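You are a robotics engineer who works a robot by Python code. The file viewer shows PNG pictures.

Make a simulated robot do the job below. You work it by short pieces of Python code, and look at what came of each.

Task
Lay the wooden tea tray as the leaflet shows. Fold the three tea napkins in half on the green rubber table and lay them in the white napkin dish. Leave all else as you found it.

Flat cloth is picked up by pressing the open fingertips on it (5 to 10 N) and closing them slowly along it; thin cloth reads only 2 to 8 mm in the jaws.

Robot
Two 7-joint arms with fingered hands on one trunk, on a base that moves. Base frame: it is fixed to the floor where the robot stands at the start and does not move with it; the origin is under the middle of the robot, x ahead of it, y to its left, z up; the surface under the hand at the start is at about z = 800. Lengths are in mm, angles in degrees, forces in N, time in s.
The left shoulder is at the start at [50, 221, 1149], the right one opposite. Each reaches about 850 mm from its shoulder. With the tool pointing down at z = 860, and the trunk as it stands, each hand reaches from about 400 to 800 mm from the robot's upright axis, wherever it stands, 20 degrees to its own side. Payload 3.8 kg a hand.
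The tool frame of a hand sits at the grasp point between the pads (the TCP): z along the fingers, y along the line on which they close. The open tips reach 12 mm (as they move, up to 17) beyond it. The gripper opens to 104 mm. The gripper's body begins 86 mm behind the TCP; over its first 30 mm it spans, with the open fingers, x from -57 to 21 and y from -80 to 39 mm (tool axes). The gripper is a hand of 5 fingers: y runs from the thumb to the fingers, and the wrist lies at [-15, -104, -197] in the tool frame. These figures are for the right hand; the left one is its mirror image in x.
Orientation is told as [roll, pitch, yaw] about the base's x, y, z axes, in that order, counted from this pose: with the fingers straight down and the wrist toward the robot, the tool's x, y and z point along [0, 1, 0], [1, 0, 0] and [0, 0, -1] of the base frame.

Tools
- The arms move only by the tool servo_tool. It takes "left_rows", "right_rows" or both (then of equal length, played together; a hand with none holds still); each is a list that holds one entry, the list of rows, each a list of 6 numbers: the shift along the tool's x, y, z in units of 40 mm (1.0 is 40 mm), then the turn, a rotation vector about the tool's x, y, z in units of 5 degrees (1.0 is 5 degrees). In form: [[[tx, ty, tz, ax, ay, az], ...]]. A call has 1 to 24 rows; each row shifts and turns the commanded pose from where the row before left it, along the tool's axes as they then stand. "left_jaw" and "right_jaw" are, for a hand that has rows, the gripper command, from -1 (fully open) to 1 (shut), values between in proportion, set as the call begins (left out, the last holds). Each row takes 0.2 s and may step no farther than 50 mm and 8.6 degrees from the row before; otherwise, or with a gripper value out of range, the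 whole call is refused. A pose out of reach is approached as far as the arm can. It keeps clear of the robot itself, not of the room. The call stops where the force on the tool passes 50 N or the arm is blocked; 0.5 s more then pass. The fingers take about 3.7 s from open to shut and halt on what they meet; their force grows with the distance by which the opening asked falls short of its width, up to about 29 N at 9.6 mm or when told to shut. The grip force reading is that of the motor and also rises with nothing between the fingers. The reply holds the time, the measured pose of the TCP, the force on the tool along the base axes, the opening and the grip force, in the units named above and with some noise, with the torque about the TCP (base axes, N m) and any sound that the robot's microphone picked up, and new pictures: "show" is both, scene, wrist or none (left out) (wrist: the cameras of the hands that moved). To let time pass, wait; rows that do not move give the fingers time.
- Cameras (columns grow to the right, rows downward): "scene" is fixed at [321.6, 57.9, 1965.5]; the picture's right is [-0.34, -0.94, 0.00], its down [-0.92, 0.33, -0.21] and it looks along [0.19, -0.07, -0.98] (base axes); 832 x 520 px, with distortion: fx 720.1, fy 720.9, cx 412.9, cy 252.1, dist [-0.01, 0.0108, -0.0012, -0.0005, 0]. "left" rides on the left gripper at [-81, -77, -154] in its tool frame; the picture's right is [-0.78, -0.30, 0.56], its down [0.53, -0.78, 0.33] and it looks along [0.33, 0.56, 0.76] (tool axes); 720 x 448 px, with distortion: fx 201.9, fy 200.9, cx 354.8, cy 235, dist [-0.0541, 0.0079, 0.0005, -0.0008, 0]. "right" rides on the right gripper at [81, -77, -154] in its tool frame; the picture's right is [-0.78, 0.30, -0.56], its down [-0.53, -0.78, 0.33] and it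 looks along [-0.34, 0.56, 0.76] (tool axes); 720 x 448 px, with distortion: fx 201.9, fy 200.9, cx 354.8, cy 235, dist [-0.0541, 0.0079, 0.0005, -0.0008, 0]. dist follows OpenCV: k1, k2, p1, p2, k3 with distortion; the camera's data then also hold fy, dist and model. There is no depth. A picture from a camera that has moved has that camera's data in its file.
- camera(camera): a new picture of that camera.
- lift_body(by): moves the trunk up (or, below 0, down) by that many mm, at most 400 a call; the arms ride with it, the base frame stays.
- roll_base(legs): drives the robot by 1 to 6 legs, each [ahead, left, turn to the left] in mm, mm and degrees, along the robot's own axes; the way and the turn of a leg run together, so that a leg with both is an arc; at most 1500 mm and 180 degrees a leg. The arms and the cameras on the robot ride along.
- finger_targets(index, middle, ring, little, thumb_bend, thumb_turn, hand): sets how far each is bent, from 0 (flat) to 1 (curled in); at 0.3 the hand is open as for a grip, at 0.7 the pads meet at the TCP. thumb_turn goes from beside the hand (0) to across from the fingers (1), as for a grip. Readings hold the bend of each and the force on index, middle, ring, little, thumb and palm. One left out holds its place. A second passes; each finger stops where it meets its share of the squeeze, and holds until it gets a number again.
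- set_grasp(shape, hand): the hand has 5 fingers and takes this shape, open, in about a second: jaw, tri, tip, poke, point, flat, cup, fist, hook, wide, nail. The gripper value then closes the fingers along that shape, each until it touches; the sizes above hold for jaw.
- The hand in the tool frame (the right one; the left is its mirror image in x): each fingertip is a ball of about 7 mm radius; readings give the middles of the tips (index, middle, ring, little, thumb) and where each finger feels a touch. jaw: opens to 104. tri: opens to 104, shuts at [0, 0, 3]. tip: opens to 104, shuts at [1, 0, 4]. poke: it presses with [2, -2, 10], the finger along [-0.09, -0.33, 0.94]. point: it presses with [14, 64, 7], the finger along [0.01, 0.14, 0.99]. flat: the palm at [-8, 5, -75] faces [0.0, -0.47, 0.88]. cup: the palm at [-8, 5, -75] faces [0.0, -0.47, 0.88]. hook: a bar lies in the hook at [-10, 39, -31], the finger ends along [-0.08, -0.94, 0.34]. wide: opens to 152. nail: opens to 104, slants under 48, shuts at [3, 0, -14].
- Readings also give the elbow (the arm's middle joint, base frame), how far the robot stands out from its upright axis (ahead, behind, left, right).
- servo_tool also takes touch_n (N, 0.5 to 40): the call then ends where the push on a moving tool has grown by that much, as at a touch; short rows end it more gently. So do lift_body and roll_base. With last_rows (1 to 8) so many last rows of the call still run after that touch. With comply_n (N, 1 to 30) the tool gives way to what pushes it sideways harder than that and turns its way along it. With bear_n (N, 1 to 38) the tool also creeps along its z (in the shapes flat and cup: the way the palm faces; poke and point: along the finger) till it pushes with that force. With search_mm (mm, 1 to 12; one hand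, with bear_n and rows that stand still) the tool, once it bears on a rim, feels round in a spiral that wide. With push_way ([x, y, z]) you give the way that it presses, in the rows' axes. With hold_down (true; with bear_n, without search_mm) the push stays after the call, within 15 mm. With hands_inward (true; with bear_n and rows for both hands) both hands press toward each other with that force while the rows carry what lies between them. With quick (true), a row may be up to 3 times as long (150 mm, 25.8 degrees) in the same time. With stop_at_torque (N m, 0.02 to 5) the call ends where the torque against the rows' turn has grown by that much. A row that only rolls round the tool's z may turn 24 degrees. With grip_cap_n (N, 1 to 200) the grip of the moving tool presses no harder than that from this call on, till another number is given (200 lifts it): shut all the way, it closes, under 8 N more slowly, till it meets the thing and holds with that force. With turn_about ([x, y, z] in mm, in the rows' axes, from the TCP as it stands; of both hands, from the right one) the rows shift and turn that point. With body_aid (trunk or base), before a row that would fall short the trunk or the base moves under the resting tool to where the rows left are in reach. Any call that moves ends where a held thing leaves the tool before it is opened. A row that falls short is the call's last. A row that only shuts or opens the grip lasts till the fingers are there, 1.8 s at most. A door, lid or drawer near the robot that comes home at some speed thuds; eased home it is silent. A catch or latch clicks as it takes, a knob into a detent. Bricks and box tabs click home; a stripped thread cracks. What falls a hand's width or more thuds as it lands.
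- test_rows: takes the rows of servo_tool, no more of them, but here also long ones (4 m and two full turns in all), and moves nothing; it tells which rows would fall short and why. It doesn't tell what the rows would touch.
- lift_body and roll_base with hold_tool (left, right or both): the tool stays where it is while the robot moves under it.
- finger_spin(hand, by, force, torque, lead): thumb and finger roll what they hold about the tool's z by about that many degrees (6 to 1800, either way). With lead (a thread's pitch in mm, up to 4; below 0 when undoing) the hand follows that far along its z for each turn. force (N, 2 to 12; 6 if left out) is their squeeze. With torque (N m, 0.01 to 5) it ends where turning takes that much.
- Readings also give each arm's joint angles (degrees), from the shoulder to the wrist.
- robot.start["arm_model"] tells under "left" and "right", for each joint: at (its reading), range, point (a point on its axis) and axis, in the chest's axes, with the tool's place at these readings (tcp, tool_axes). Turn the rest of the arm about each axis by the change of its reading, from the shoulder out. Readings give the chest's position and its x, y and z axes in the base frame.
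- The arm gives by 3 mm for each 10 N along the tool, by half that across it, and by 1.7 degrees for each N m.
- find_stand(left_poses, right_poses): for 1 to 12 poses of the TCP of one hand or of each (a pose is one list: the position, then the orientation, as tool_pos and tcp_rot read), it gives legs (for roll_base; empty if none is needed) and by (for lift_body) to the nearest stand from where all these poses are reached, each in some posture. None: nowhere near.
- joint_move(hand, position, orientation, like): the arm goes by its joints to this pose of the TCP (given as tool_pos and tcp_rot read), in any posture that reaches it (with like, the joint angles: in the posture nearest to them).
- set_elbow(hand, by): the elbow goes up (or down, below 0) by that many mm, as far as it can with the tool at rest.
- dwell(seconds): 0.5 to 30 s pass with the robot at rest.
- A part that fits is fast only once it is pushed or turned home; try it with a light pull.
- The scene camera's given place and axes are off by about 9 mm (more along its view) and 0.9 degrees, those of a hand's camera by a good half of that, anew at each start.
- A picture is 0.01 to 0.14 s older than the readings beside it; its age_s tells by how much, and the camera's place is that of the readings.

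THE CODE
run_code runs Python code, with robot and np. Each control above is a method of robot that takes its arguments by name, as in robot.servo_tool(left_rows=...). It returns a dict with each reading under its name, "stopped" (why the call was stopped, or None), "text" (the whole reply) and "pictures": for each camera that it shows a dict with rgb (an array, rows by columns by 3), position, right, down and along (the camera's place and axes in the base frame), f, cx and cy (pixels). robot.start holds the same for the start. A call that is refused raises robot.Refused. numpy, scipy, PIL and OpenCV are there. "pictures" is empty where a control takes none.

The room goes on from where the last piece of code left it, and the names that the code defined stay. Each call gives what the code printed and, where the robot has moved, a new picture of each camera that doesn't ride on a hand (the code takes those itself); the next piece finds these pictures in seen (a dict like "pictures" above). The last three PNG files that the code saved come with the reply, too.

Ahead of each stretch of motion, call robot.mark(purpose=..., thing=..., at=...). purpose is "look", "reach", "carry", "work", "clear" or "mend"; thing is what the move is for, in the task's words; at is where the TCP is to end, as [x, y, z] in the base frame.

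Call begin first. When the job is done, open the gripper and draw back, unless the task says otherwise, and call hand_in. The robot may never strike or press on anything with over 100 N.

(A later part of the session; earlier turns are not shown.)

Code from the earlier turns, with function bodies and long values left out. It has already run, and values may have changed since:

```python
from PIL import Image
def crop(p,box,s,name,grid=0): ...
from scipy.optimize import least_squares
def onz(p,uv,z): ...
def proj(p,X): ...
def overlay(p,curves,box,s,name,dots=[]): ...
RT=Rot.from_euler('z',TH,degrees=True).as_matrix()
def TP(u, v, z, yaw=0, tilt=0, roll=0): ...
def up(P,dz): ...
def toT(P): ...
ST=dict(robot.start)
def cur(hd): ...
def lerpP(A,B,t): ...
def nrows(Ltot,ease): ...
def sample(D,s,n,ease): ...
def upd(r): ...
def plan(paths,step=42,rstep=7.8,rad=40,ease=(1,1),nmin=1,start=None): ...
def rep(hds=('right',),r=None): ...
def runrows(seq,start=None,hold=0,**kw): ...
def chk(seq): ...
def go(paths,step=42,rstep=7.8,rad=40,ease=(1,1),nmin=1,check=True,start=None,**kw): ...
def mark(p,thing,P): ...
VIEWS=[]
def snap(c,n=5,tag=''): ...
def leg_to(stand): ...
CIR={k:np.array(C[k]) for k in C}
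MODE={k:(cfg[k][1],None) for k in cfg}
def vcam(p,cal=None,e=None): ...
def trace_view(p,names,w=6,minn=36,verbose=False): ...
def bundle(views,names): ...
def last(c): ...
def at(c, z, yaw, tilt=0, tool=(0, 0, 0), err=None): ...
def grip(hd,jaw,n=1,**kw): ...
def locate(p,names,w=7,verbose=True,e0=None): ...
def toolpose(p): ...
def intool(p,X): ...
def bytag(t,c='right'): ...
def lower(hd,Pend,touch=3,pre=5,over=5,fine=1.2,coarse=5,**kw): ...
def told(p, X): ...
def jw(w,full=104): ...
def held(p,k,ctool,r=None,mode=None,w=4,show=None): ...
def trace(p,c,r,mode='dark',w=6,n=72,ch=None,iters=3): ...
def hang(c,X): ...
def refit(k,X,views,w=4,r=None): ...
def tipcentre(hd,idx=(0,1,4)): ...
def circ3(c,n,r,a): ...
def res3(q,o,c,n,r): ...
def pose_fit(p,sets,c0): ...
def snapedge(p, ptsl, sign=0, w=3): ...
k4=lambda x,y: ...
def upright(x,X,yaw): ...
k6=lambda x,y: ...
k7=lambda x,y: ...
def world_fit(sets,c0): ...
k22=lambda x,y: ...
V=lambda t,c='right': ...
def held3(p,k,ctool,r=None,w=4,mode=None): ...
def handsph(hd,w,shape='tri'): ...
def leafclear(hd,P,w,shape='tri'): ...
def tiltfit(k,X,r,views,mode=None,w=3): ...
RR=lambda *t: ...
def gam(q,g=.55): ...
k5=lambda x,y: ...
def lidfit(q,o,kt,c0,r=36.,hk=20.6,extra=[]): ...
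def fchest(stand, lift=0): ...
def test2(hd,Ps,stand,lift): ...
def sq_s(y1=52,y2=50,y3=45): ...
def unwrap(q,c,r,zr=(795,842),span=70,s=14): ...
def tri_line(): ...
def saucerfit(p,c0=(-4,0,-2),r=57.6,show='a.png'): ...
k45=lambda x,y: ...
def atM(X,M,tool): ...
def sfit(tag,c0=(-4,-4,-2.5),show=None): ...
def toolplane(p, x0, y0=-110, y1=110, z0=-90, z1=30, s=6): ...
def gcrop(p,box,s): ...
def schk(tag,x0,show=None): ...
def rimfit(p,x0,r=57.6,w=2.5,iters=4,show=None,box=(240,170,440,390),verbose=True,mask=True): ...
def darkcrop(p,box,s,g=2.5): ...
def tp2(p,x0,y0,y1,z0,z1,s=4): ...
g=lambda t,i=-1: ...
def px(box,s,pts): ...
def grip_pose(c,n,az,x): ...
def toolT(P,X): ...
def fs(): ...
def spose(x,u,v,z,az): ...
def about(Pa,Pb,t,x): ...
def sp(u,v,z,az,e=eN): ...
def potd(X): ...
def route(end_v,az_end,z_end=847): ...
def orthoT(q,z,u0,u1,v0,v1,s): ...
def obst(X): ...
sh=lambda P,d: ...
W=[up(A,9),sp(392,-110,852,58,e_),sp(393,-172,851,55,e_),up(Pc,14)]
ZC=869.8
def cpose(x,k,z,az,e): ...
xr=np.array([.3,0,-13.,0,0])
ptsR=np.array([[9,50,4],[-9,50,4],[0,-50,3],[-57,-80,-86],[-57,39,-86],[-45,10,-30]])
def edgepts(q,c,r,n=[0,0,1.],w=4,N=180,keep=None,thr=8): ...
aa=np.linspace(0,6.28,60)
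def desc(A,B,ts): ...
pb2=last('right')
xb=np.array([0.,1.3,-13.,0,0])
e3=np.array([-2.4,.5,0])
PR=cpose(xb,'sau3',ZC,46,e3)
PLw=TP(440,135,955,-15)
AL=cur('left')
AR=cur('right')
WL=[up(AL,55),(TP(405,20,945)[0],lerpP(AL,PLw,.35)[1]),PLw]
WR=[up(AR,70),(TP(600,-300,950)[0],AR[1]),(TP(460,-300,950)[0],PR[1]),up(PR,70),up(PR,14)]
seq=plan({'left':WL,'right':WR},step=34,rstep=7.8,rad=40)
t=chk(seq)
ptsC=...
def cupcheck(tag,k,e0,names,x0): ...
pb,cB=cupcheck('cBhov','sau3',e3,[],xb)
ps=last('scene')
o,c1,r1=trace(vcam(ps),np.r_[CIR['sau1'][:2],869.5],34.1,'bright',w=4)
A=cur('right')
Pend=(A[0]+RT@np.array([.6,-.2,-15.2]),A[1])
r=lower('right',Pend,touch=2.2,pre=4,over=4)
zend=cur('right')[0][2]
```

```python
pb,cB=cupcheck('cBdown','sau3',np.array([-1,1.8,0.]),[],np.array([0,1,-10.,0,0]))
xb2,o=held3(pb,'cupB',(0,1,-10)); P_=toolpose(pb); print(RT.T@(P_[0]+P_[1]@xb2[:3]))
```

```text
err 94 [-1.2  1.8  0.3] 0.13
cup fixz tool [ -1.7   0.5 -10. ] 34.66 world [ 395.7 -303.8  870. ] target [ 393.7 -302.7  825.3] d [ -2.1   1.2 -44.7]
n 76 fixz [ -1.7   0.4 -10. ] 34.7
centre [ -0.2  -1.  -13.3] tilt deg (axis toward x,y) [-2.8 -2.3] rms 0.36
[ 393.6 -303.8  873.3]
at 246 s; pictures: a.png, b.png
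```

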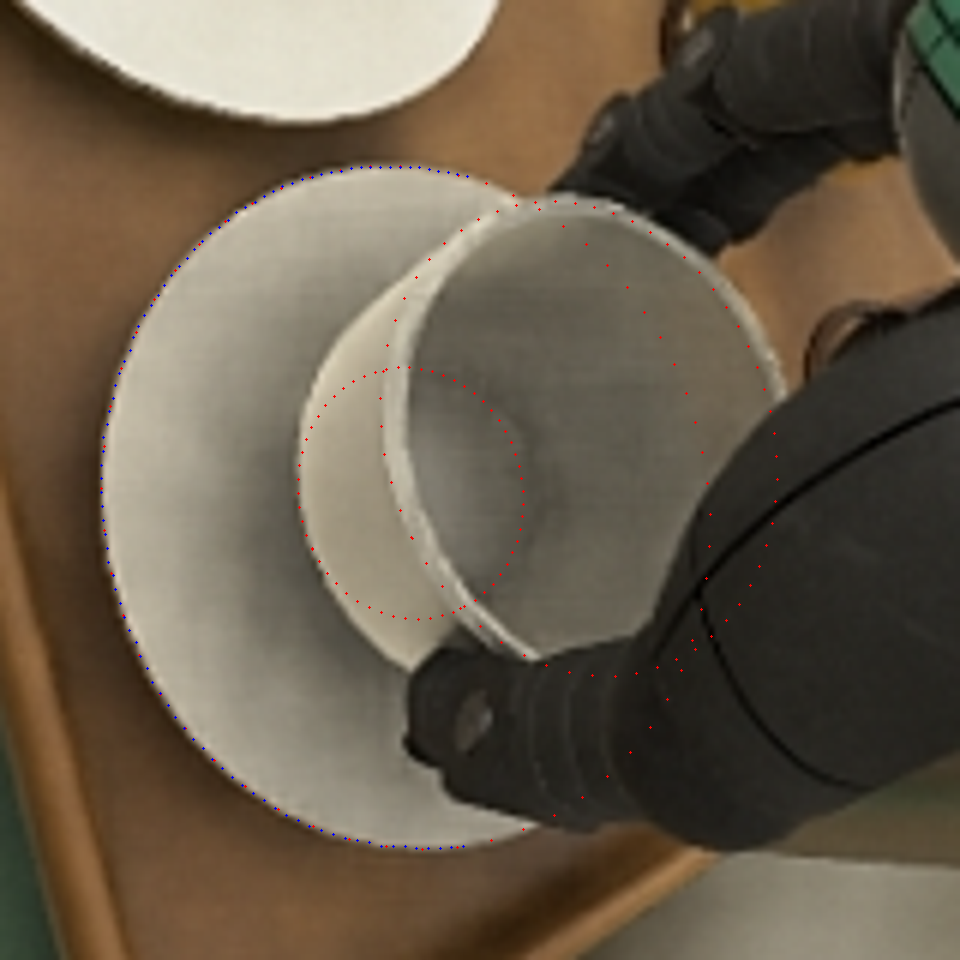

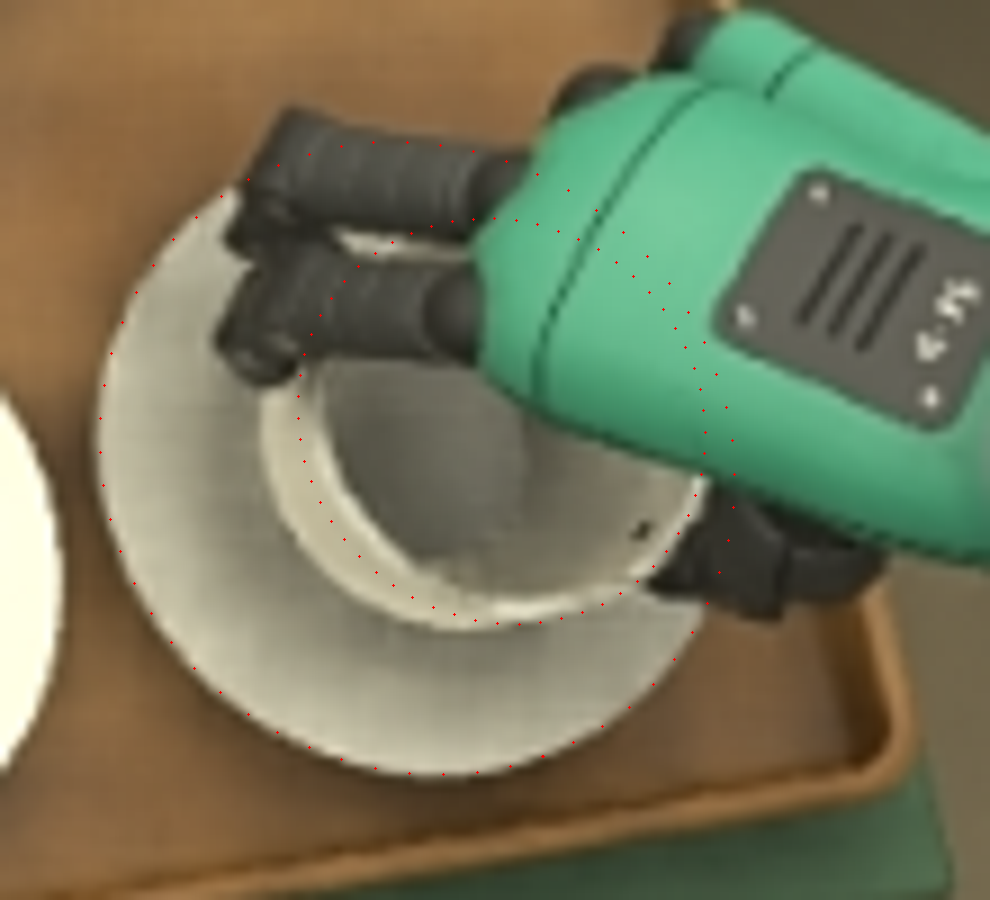

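```python
A=cur('right'); CIR['cupA'][:2]=(RT@np.array([653.1,-50.1,0]))[:2]
eA=np.array([-1.,3.,-1.3]); PA=cpose(xr,'cupA',856.6,45,eA)
mark('clear','cup',up(A,60))
r=runrows({'right':[A,A,up(A,4)]},right_jaw=jw(88))
A=cur('right')
W=[up(A,62),(TP(480,-262,935)[0],A[1]),(TP(600,-150,945)[0],PA[1]),up(PA,85),up(PA,40)]
seq=plan({'right':W},step=44,rad=45); t=chk(seq); print(len(seq['right']),t); cl=[round(min(obst(toolT(P,X)) for X in ptsR)) for P in seq['right']]; print(cl)
if 'short' not in t and min(cl[:-3])>12:
    mark('reach','cup',PA); r=runrows(seq)
    snap('right',5,'cAover'); pb=last('right'); locate(pb,['cupA'],e0=np.r_[eA,0,0,0]); cA=intool(pb,CIR['cupA']); print(cA)
    snap('scene',5,'cAover'); ps=last('scene'); o,c1,r1=trace(vcam(ps),np.r_[CIR['sau3'][:2],871],34.1,'bright',w=4); print('cupB',len(o),RT.T@c1,r1)
    crop(ps,(440,250,720,380),5,'c.png'); overlay(vcam(pb),[circ3(CIR['cupA'][:3],[0,0,1.],34.1,aa)],(260,200,420,360),5,'a.png')
```

```text
right T [ 395.7 -304.5  862.9   46.2   -0.3    0. ] F [0.4 0.3 0.1] w 88.4 gf 0.0 ff [0.0, 0.0, 0.0, 0.0, 0.0, 0.0] q [50, 111, -68, 130, 116, -30, -44]
t 247.5 stopped: None {"right joints allow a turn about the tool's z of": [10.0, -170.0]}
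13 every row is in reach
[61, 62, 50, 47, 50, 54, 56, 58, 71, 66, 64, 40, 27]
right T [655.3 -53.  886.5  44.9   0.3   0.1] F [0.5 0.4 0.1] w 88.5 gf 0.2 ff [0.1, 0.0, 0.1, 0.1, 0.0, 0.1] q [67, 34, -56, 85, 65, -64, -4]
t 250.8 stopped: None {"right joints allow a turn about the tool's z of": [150.0, -70.0]}
err [-0.89, 2.82, -2.04, 0.03, 0.02, -0.0] {'cupA': (72, 0.18)}
[ 0.7 -0.5 27.8]
cupB 71 [ 395.  -304.5  871. ] 34.756278481102214
at 251 s; pictures: scene, c.png, a.png
```

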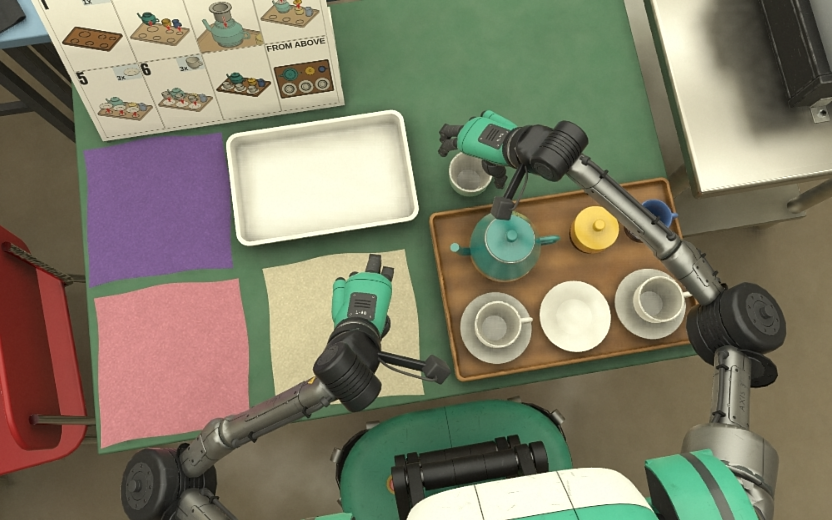

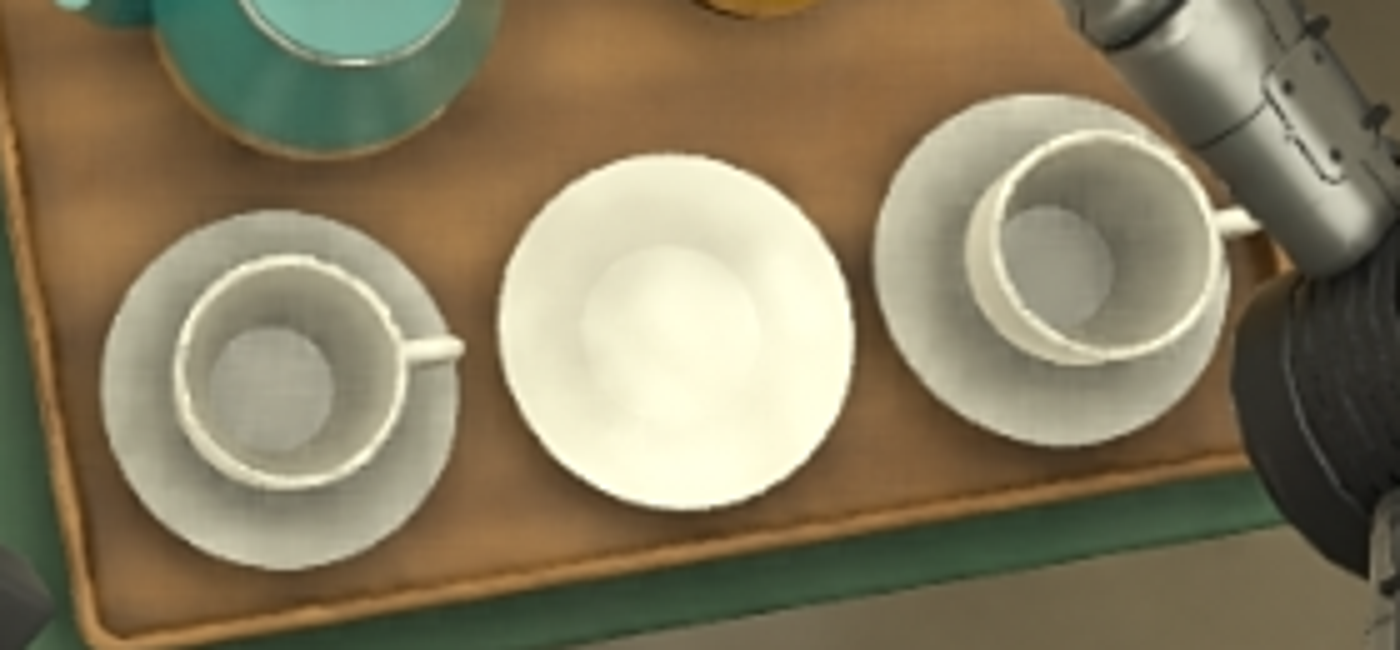

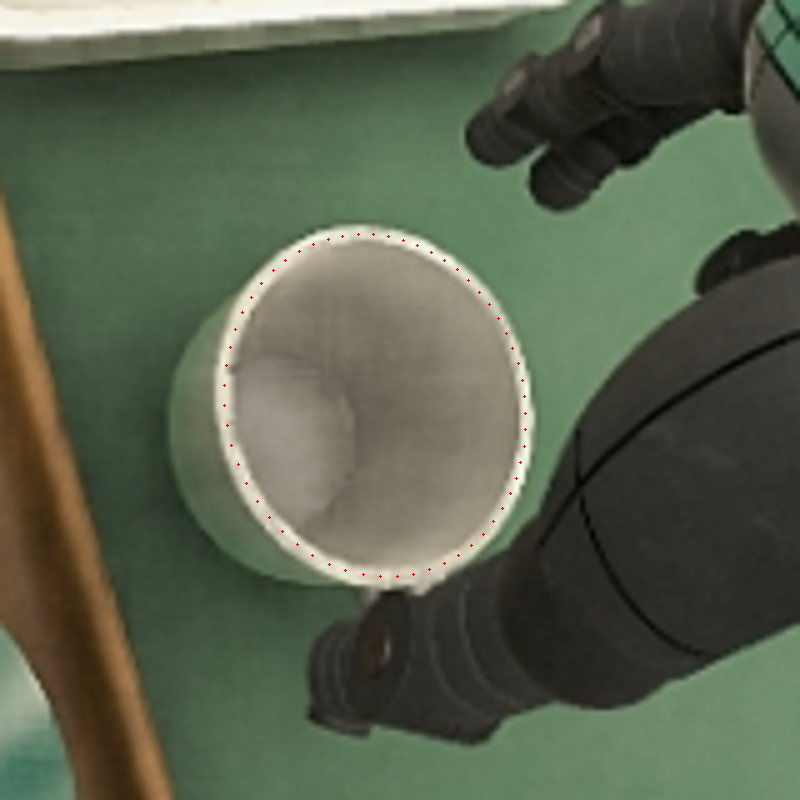

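```python
A=cur('right'); Pg=(A[0]+A[1]@(cA-xr[:3]),A[1])
r=runrows({'right':desc(A,Pg,(.3,.6,.85,1))})
r=grip('right',1,grip_cap_n=9)
assert ST['right_grasp_force']>7 and 58<ST['right_width']<68
A=cur('right'); e2=np.array([-2.2,1.6,.2]); PR=cpose(np.array([0,1.,-12,0,0]),'sau2',871,49,e2)
W=[up(A,75),(TP(625,-110,960)[0],A[1]),(TP(540,-180,965)[0],PR[1]),(TP(415,-180,955)[0],PR[1]),up(PR,60),up(PR,14)]
seq=plan({'right':W},step=36,rad=40); t=chk(seq); print(len(seq['right']),t)
obst0=lambda X:min(potd(X),np.linalg.norm([max(np.hypot(X[0]-526,X[1]+231)-38,0),max(X[2]-882,0)]))
cl=[round(min(obst0(toolT(P,X)) for X in ptsC)) for P in seq['right']]; print(cl)
if 'short' not in t and min(cl)>14:
    mark('carry','cup',PR); r=runrows(seq)
    pb,cB=cupcheck('cAhov','sau2',e2,[],np.array([0,1.,-12,0,0]))
```

```text
right T [654.7 -53.4 846.1  44.9   0.3   0. ] F [0.5 0.3 0.2] w 88.5 gf 0.0 ff [0.0, 0.0, 0.0, 0.0, 0.1, 0.0] q [64, 34, -59, 84, 64, -60, -5]
t 252.0 stopped: None {"right joints allow a turn about the tool's z of": [150.0, -70.0]}
right T [654.7 -53.4 846.3  44.9   0.3   0.1] F [0.6 0.3 0.2] w 63.8 gf 9.0 ff [4.1, 4.1, 0.0, 0.0, 8.2, 0.1] q [64, 34, -59, 84, 64, -60, -5]
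t 254.0 stopped: None {'left_mean force': [0.0, 0.01, -0.2], 'right_mean force': [0.53, 0.34, 0.21], 'right_touch': [[6.8, 33.7, 3.7], [-8.0, 33.1, 3.4], None, None, [0.4, -35.0, 3.1]], "right joints allow a turn about the tool's z of": [150.0, -70.0]}
 tips [[8.9, 37.9, 4.2], [-9.1, 38.6, 4.1], [-23.9, -7.3, -61.0], [-36.2, -7.9, -66.3], [0.1, -39.9, 2.6]]
15 every row is in reach
[43, 43, 40, 41, 28, 42, 39, 38, 36, 36, 50, 71, 52, 53, 53]
right T [ 395.3 -179.8  871.5   49.2    0.1    0. ] F [ 0.4  0.4 -0.9] w 62.7 gf 8.5 ff [4.2, 4.1, 0.0, 0.0, 8.2, 0.0] q [39, 97, -51, 142, 79, -36, -1]
t 257.4 stopped: None {'right_touch': [[6.9, 33.4, 4.0], [-8.1, 33.2, 3.5], None, None, [0.4, -35.6, 2.6]], "right joints allow a turn about the tool's z of": [0.0, -200.0]}
err 99 [-1.9  1.6  0.1] 0.16
cup fixz tool [  1.   -1.6 -12. ] 34.01 world [ 391.3 -179.2  883.6] target [ 393.6 -177.4  825.3] d [  2.3   1.7 -58.3]
at 257 s; pictures: scene, a.png, b.png
```

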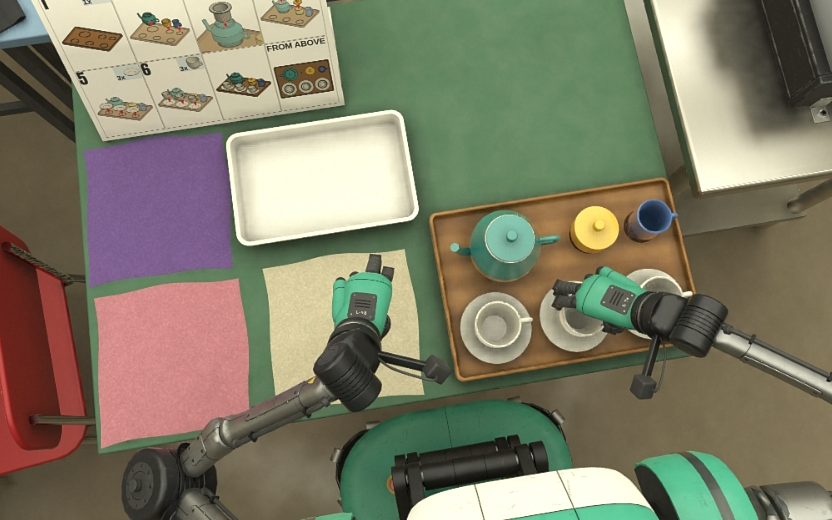

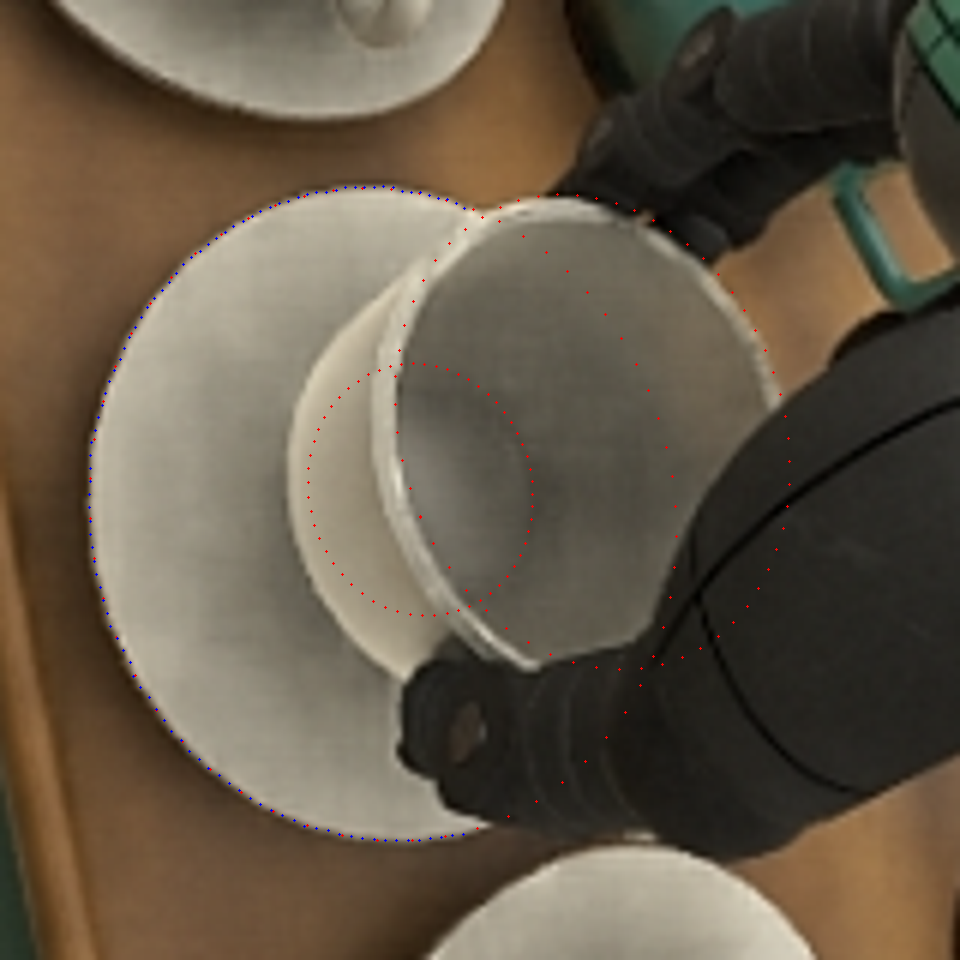

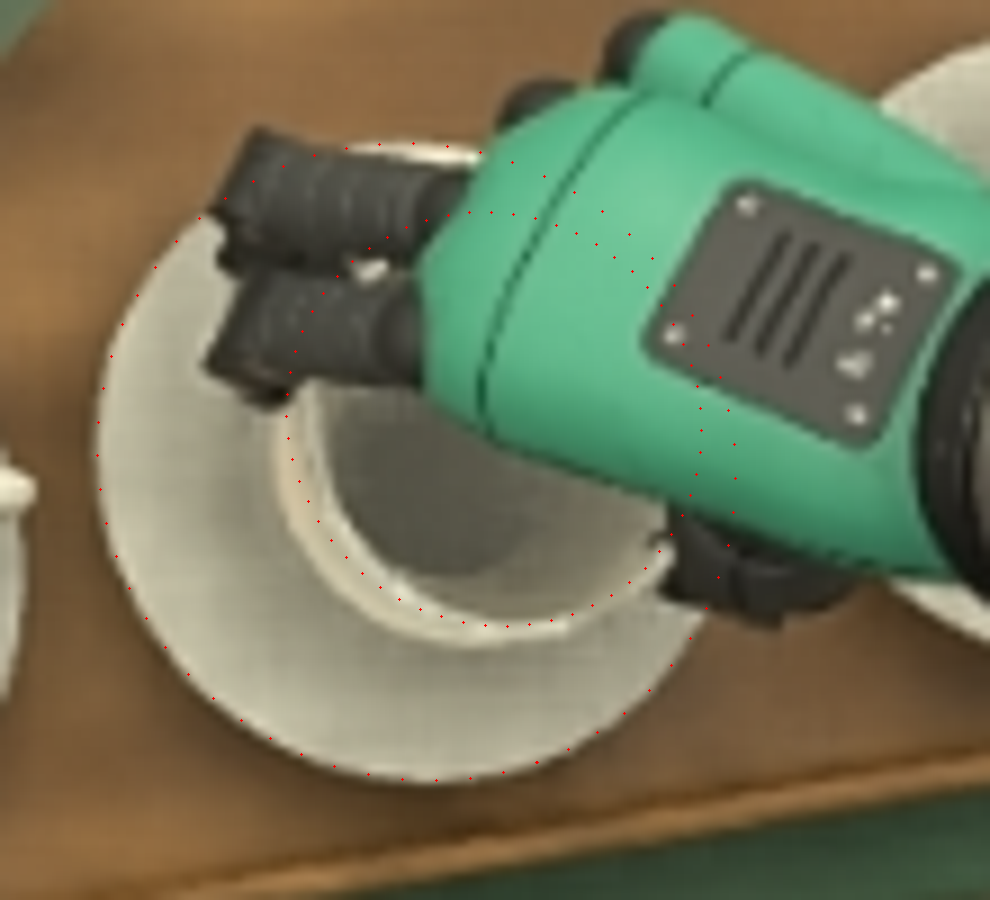

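```python
A=cur('right'); Pend=(A[0]+RT@np.array([2.,1.9,-12.5]),A[1]); mark('carry','cup',Pend)
r=lower('right',Pend,touch=2.2,pre=4,over=5)
print('dz',cur('right')[0][2]-Pend[0][2])
pb,cB=cupcheck('cAdown','sau2',np.array([-1.9,1.6,.1]),[],np.array([0,1,-12.,0,0]))
ps=last('scene'); q=vcam(ps)
for nm,pxl,z in (('near leg end',(96,420),0),('near leg end',(96,420),100),('near leg top',(35,420),440),('far leg',(85,283),0),('seat near right',(85,440),450),('seat near',(0,475),450),('base left',(336,470),250),('base front',(480,401),250),('base right',(570,460),250),('wheel',(336,455),30)):
    print(nm,np.round(RT.T@onz(q,np.array([pxl],float),z)[0]))
Image.fromarray(orthoT(q,0,-200,700,-100,1100,1.)).save('c.png')
```

```text
right T [ 397.6 -177.7  859.    49.2    0.1    0. ] F [ 0.5  0.1 -0.5] w 62.8 gf 8.9 ff [4.0, 4.1, 0.0, 0.1, 7.9, 0.0] q [38, 95, -52, 141, 75, -36, 0]
t 259.6 stopped: stopped in row 9 (right hand): the force on the tool changed by as much as was asked; the commanded pose now lies on the row's line, as far along as the tool got {'right_touch': [[6.1, 33.0, 4.3], [-7.6, 33.1, 3.2], None, None, [0.4, -34.6, 2.7]], "right joints allow a turn about the tool's z of": [10.0, -200.0], 'stopped in row 9 (right hand)': "the force on the tool changed by as much as was asked; the commanded pose now lies on the row's line, as far along as the tool got"}
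dz 0.0
err 95 [-2.1  1.6  0.5] 0.14
cup fixz tool [  0.3  -1.8 -12. ] 34.11 world [ 393.8 -177.7  871.5] target [ 393.6 -177.4  825.3] d [ -0.2   0.2 -46.2]
near leg end [392. 944.   0.]
near leg end [387. 902. 100.]
near leg top [392. 885. 440.]
far leg [769. 947.   0.]
seat near right [334. 781. 450.]
seat near [292. 957. 450.]
base left [178. 300. 250.]
base front [278. -58. 250.]
base right [ 111. -241.  250.]
wheel [200. 319.  30.]
at 260 s; pictures: scene, a.png, b.png, c.png
```

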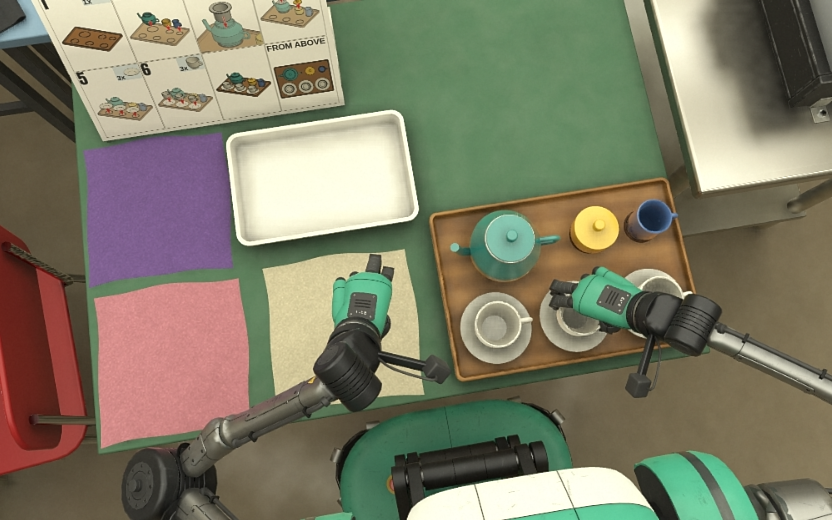

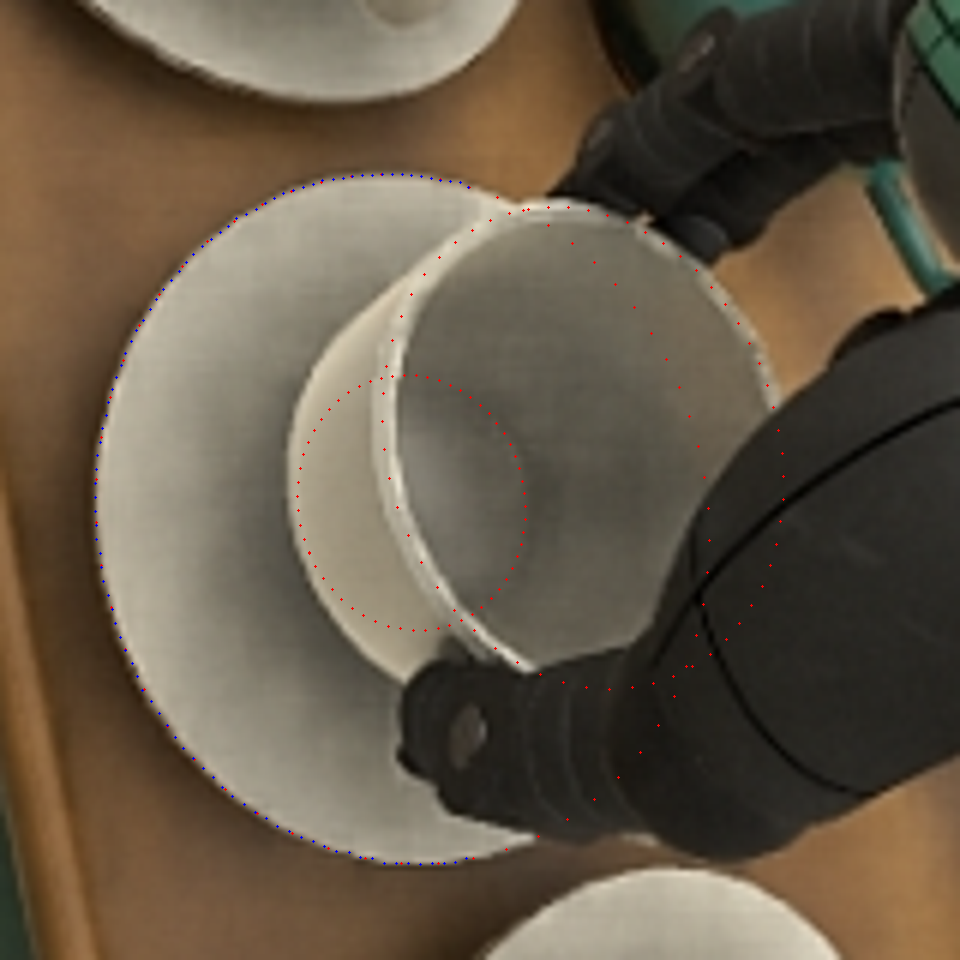

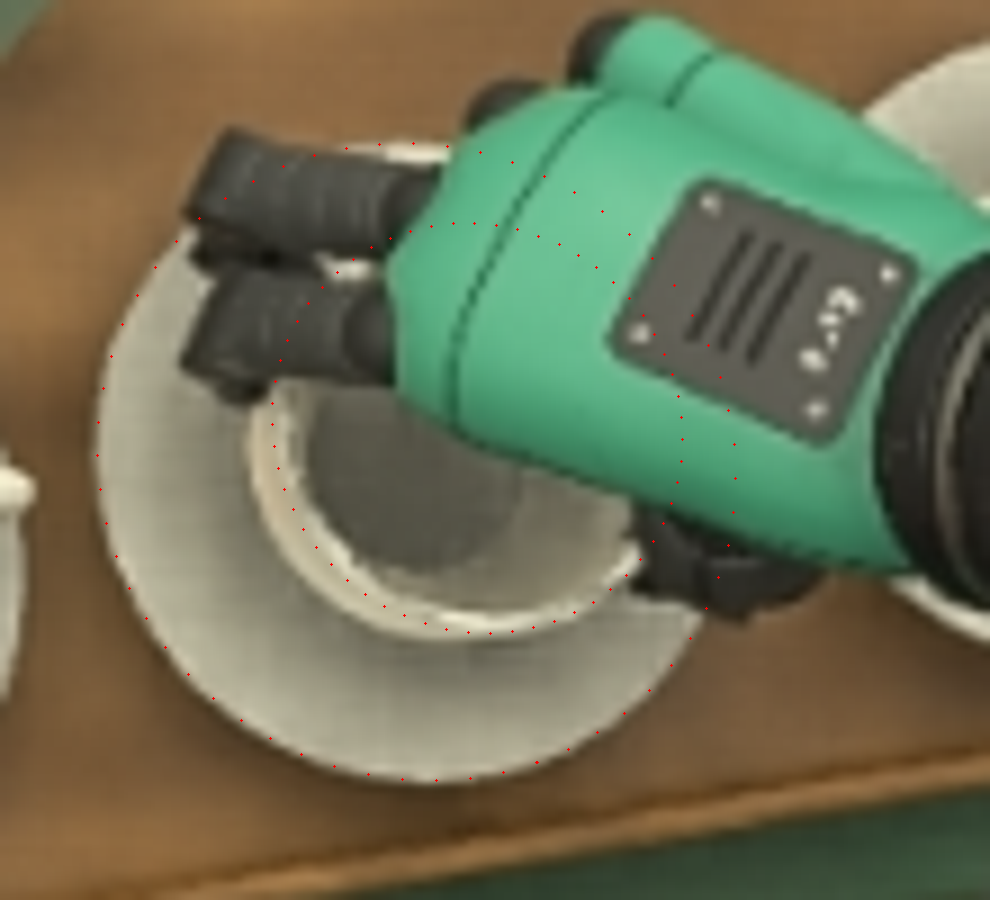

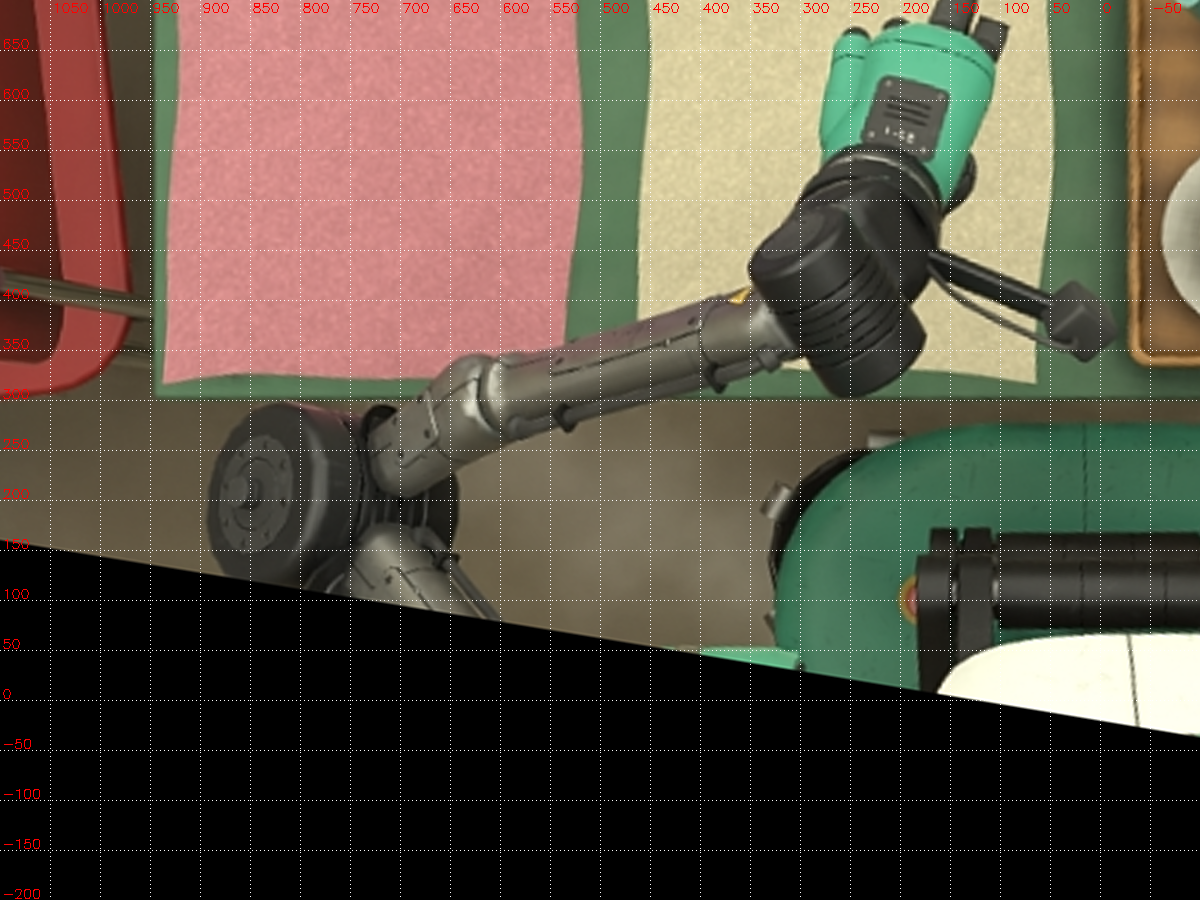

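```python
A=cur('right'); PRw=TP(475,-190,968,15); mark('clear','cup',PRw)
r=runrows({'right':[A,A,up(A,4)]},right_jaw=jw(88))
A=cur('right'); seq=plan({'right':[up(A,60),(TP(430,-185,960)[0],lerpP(A,PRw,.3)[1]),PRw]},step=40,rad=35); t=chk(seq); print(t,[round(min(obst0(toolT(P,X)) for X in ptsR)) for P in seq['right']])
if 'short' not in t: r=runrows(seq)
snap('left',5,'chair'); pl=last('left'); Image.fromarray(pl['rgb']).resize((1440,896),Image.BICUBIC).save('a.png')
snap('right',5,'chair'); Image.fromarray(last('right')['rgb']).resize((1440,896),Image.BICUBIC).save('b.png'); snap('scene',5,'chair')
print(ST['stands out'],RT.T@np.array(ST['left_elbow']),RT.T@np.array(ST['right_elbow']))
```

```text
right T [ 397.7 -177.5  862.8   49.2   -0.     0. ] F [0.3 0.3 0.2] w 88.2 gf 0.1 ff [0.0, 0.0, 0.0, 0.0, 0.0, 0.1] q [38, 96, -52, 141, 76, -36, 0]
t 261.6 stopped: None {"right joints allow a turn about the tool's z of": [0.0, -200.0]}
every row is in reach [50, 49, 75, 69, 67, 69, 73, 75]
right T [ 474.4 -190.3  967.8   14.7    0.3   -0.2] F [0.3 0.9 0. ] w 88.2 gf 0.1 ff [0.1, 0.1, 0.1, 0.0, 0.1, 0.1] q [49, 81, -36, 138, 65, -70, 42]
t 263.7 stopped: None {"right joints allow a turn about the tool's z of": [120.0, -210.0]}
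[500.0, 360.0, 480.0, 580.0] [250.  443.7 984. ] [ 161.9 -476.1 1116.9]
at 264 s; pictures: scene, a.png, b.png
```

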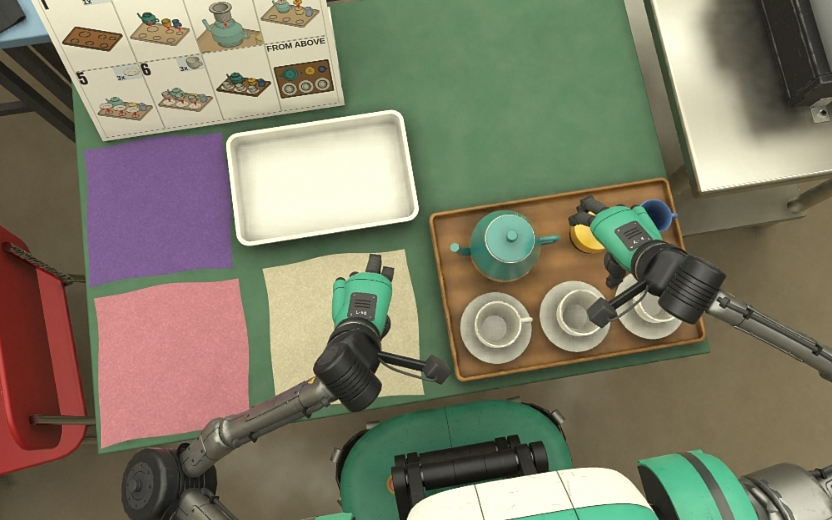

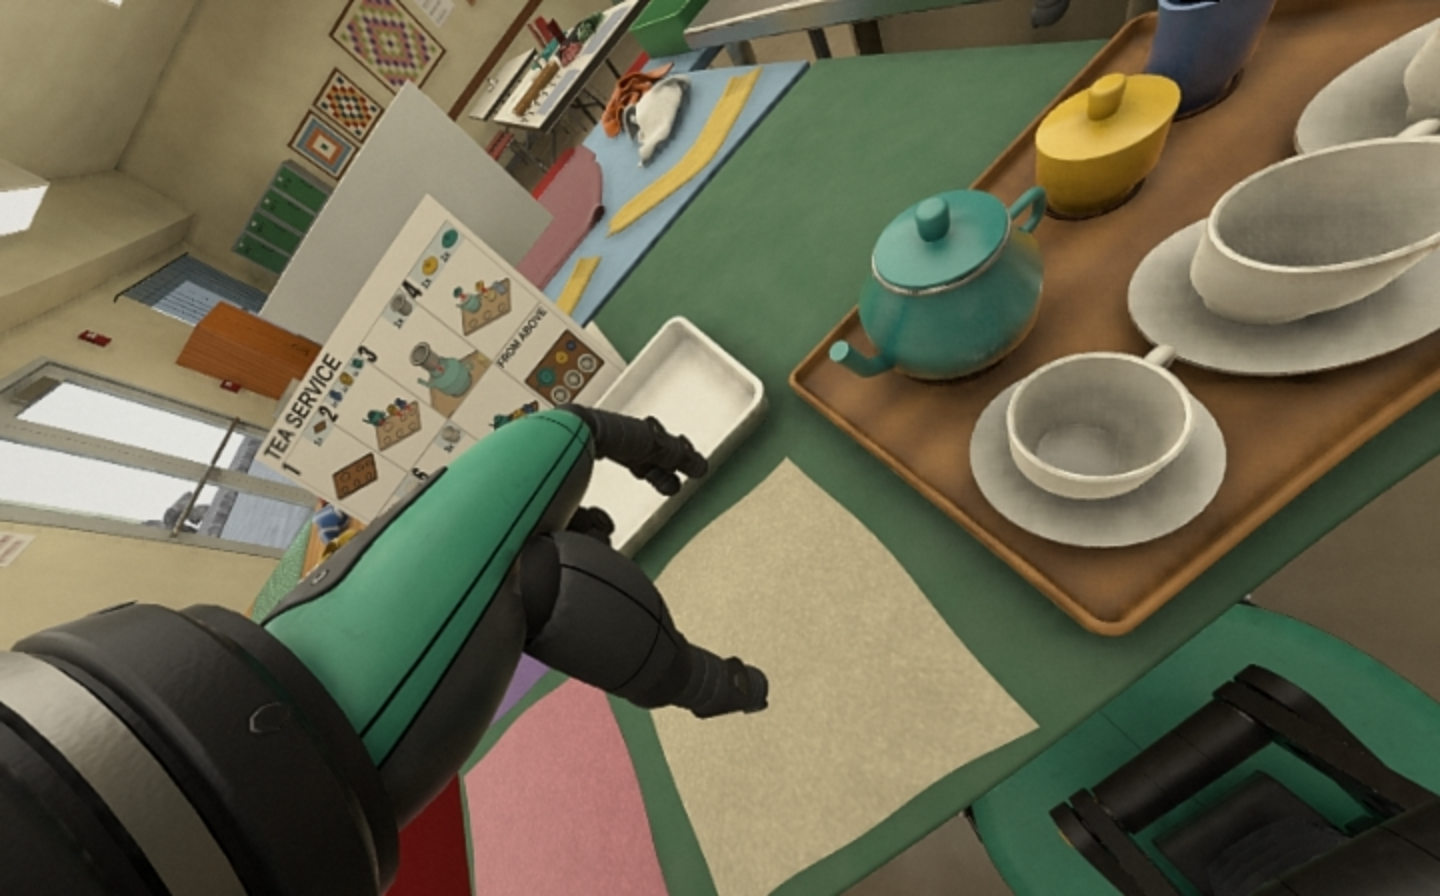

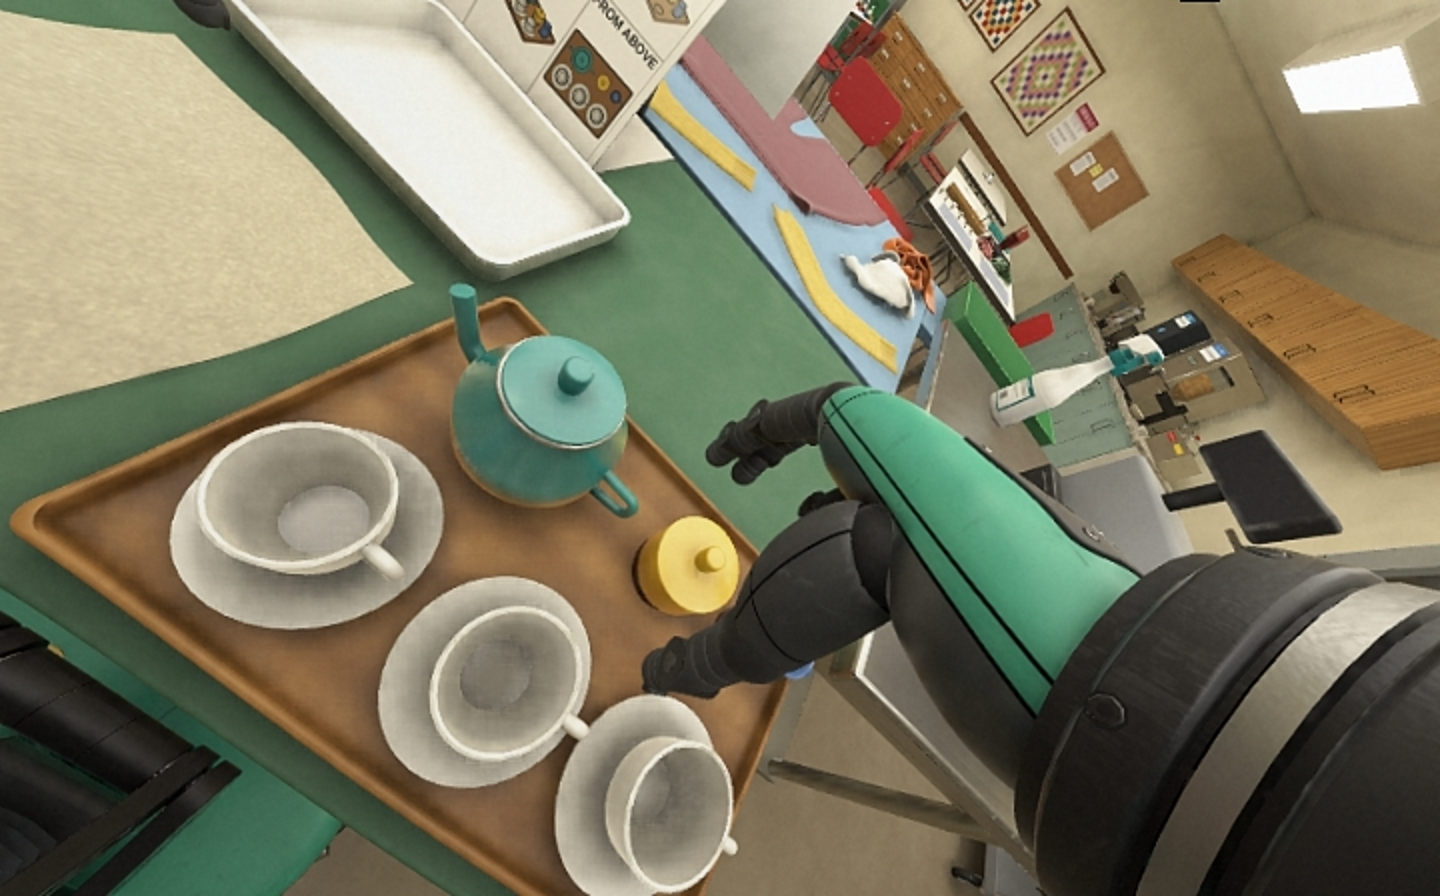

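```python
pl=last('left'); pb=last('right'); ps=last('scene')
for k,s_ in (('cC','sau1'),('cA','sau2'),('cB','sau3')): CIR[k]=np.r_[CIR[s_][:2],871.,34.1]; MODE[k]=('bright',None)
locate(pb,['sau1','sau2','sau3'],e0=[-2,1.5,0,0,0,0]); locate(pl,['sau1','sau2'],e0=[1,-4,3,0,0,0])
for k,s_ in (('cC','sau1'),('cA','sau2'),('cB','sau3')):
    x=tiltfit(k,CIR[k],34.1,[('chair','right'),('chair','left'),('chair','scene'),('cAover','scene')],w=4); print('   off saucer',RT.T@(x[:3]-CIR[s_][:3]))
q=vcam(ps)
S_=[p for p in VIEWS if p['cam']=='scene' and p['tag'] in('fallen','cChov','chair','s1rel','start')]; print([p['tag'] for p in S_])
im=np.maximum.reduce([p['rgb'] for p in S_ if p['tag'] in ('fallen','chair','cChov')]); qq=dict(q); qq['rgb']=im
Image.fromarray(orthoT(qq,801,280,860,20,640,2.2)).save('a.png')
Image.fromarray(orthoT(vcam(bytag('chair','scene')),835,570,810,20,370,4)).save('b.png')
```

```text
err [-1.73, 0.55, 0.15, 0.06, 0.02, 0.09] {'sau1': (61, 0.23), 'sau2': (71, 0.18), 'sau3': (47, 0.36)}
err [1.95, -1.91, 2.65, -0.12, 0.05, 0.32] {'sau1': (65, 0.3), 'sau2': (46, 0.56)}
cC 4 [ 382.9 -114.1  871. ] tilt [-0.6 -0.2] r 34.4 rms 0.27
   off saucer [ 1.2  1.7 45.7]
cA 3 [ 356.7 -245.   870.4] tilt [0.1 0.3] r 34.6 rms 0.27
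   off saucer [ 0.4 -1.2 45.1]
cB 3 [ 335.3 -368.8  871.6] tilt [-0.6  0.5] r 34.6 rms 0.38
   off saucer [ 1.1 -1.6 46.3]
['start', 'fallen', 's1rel', 'cChov', 'chair']
at 264 s; pictures: a.png, b.png
```

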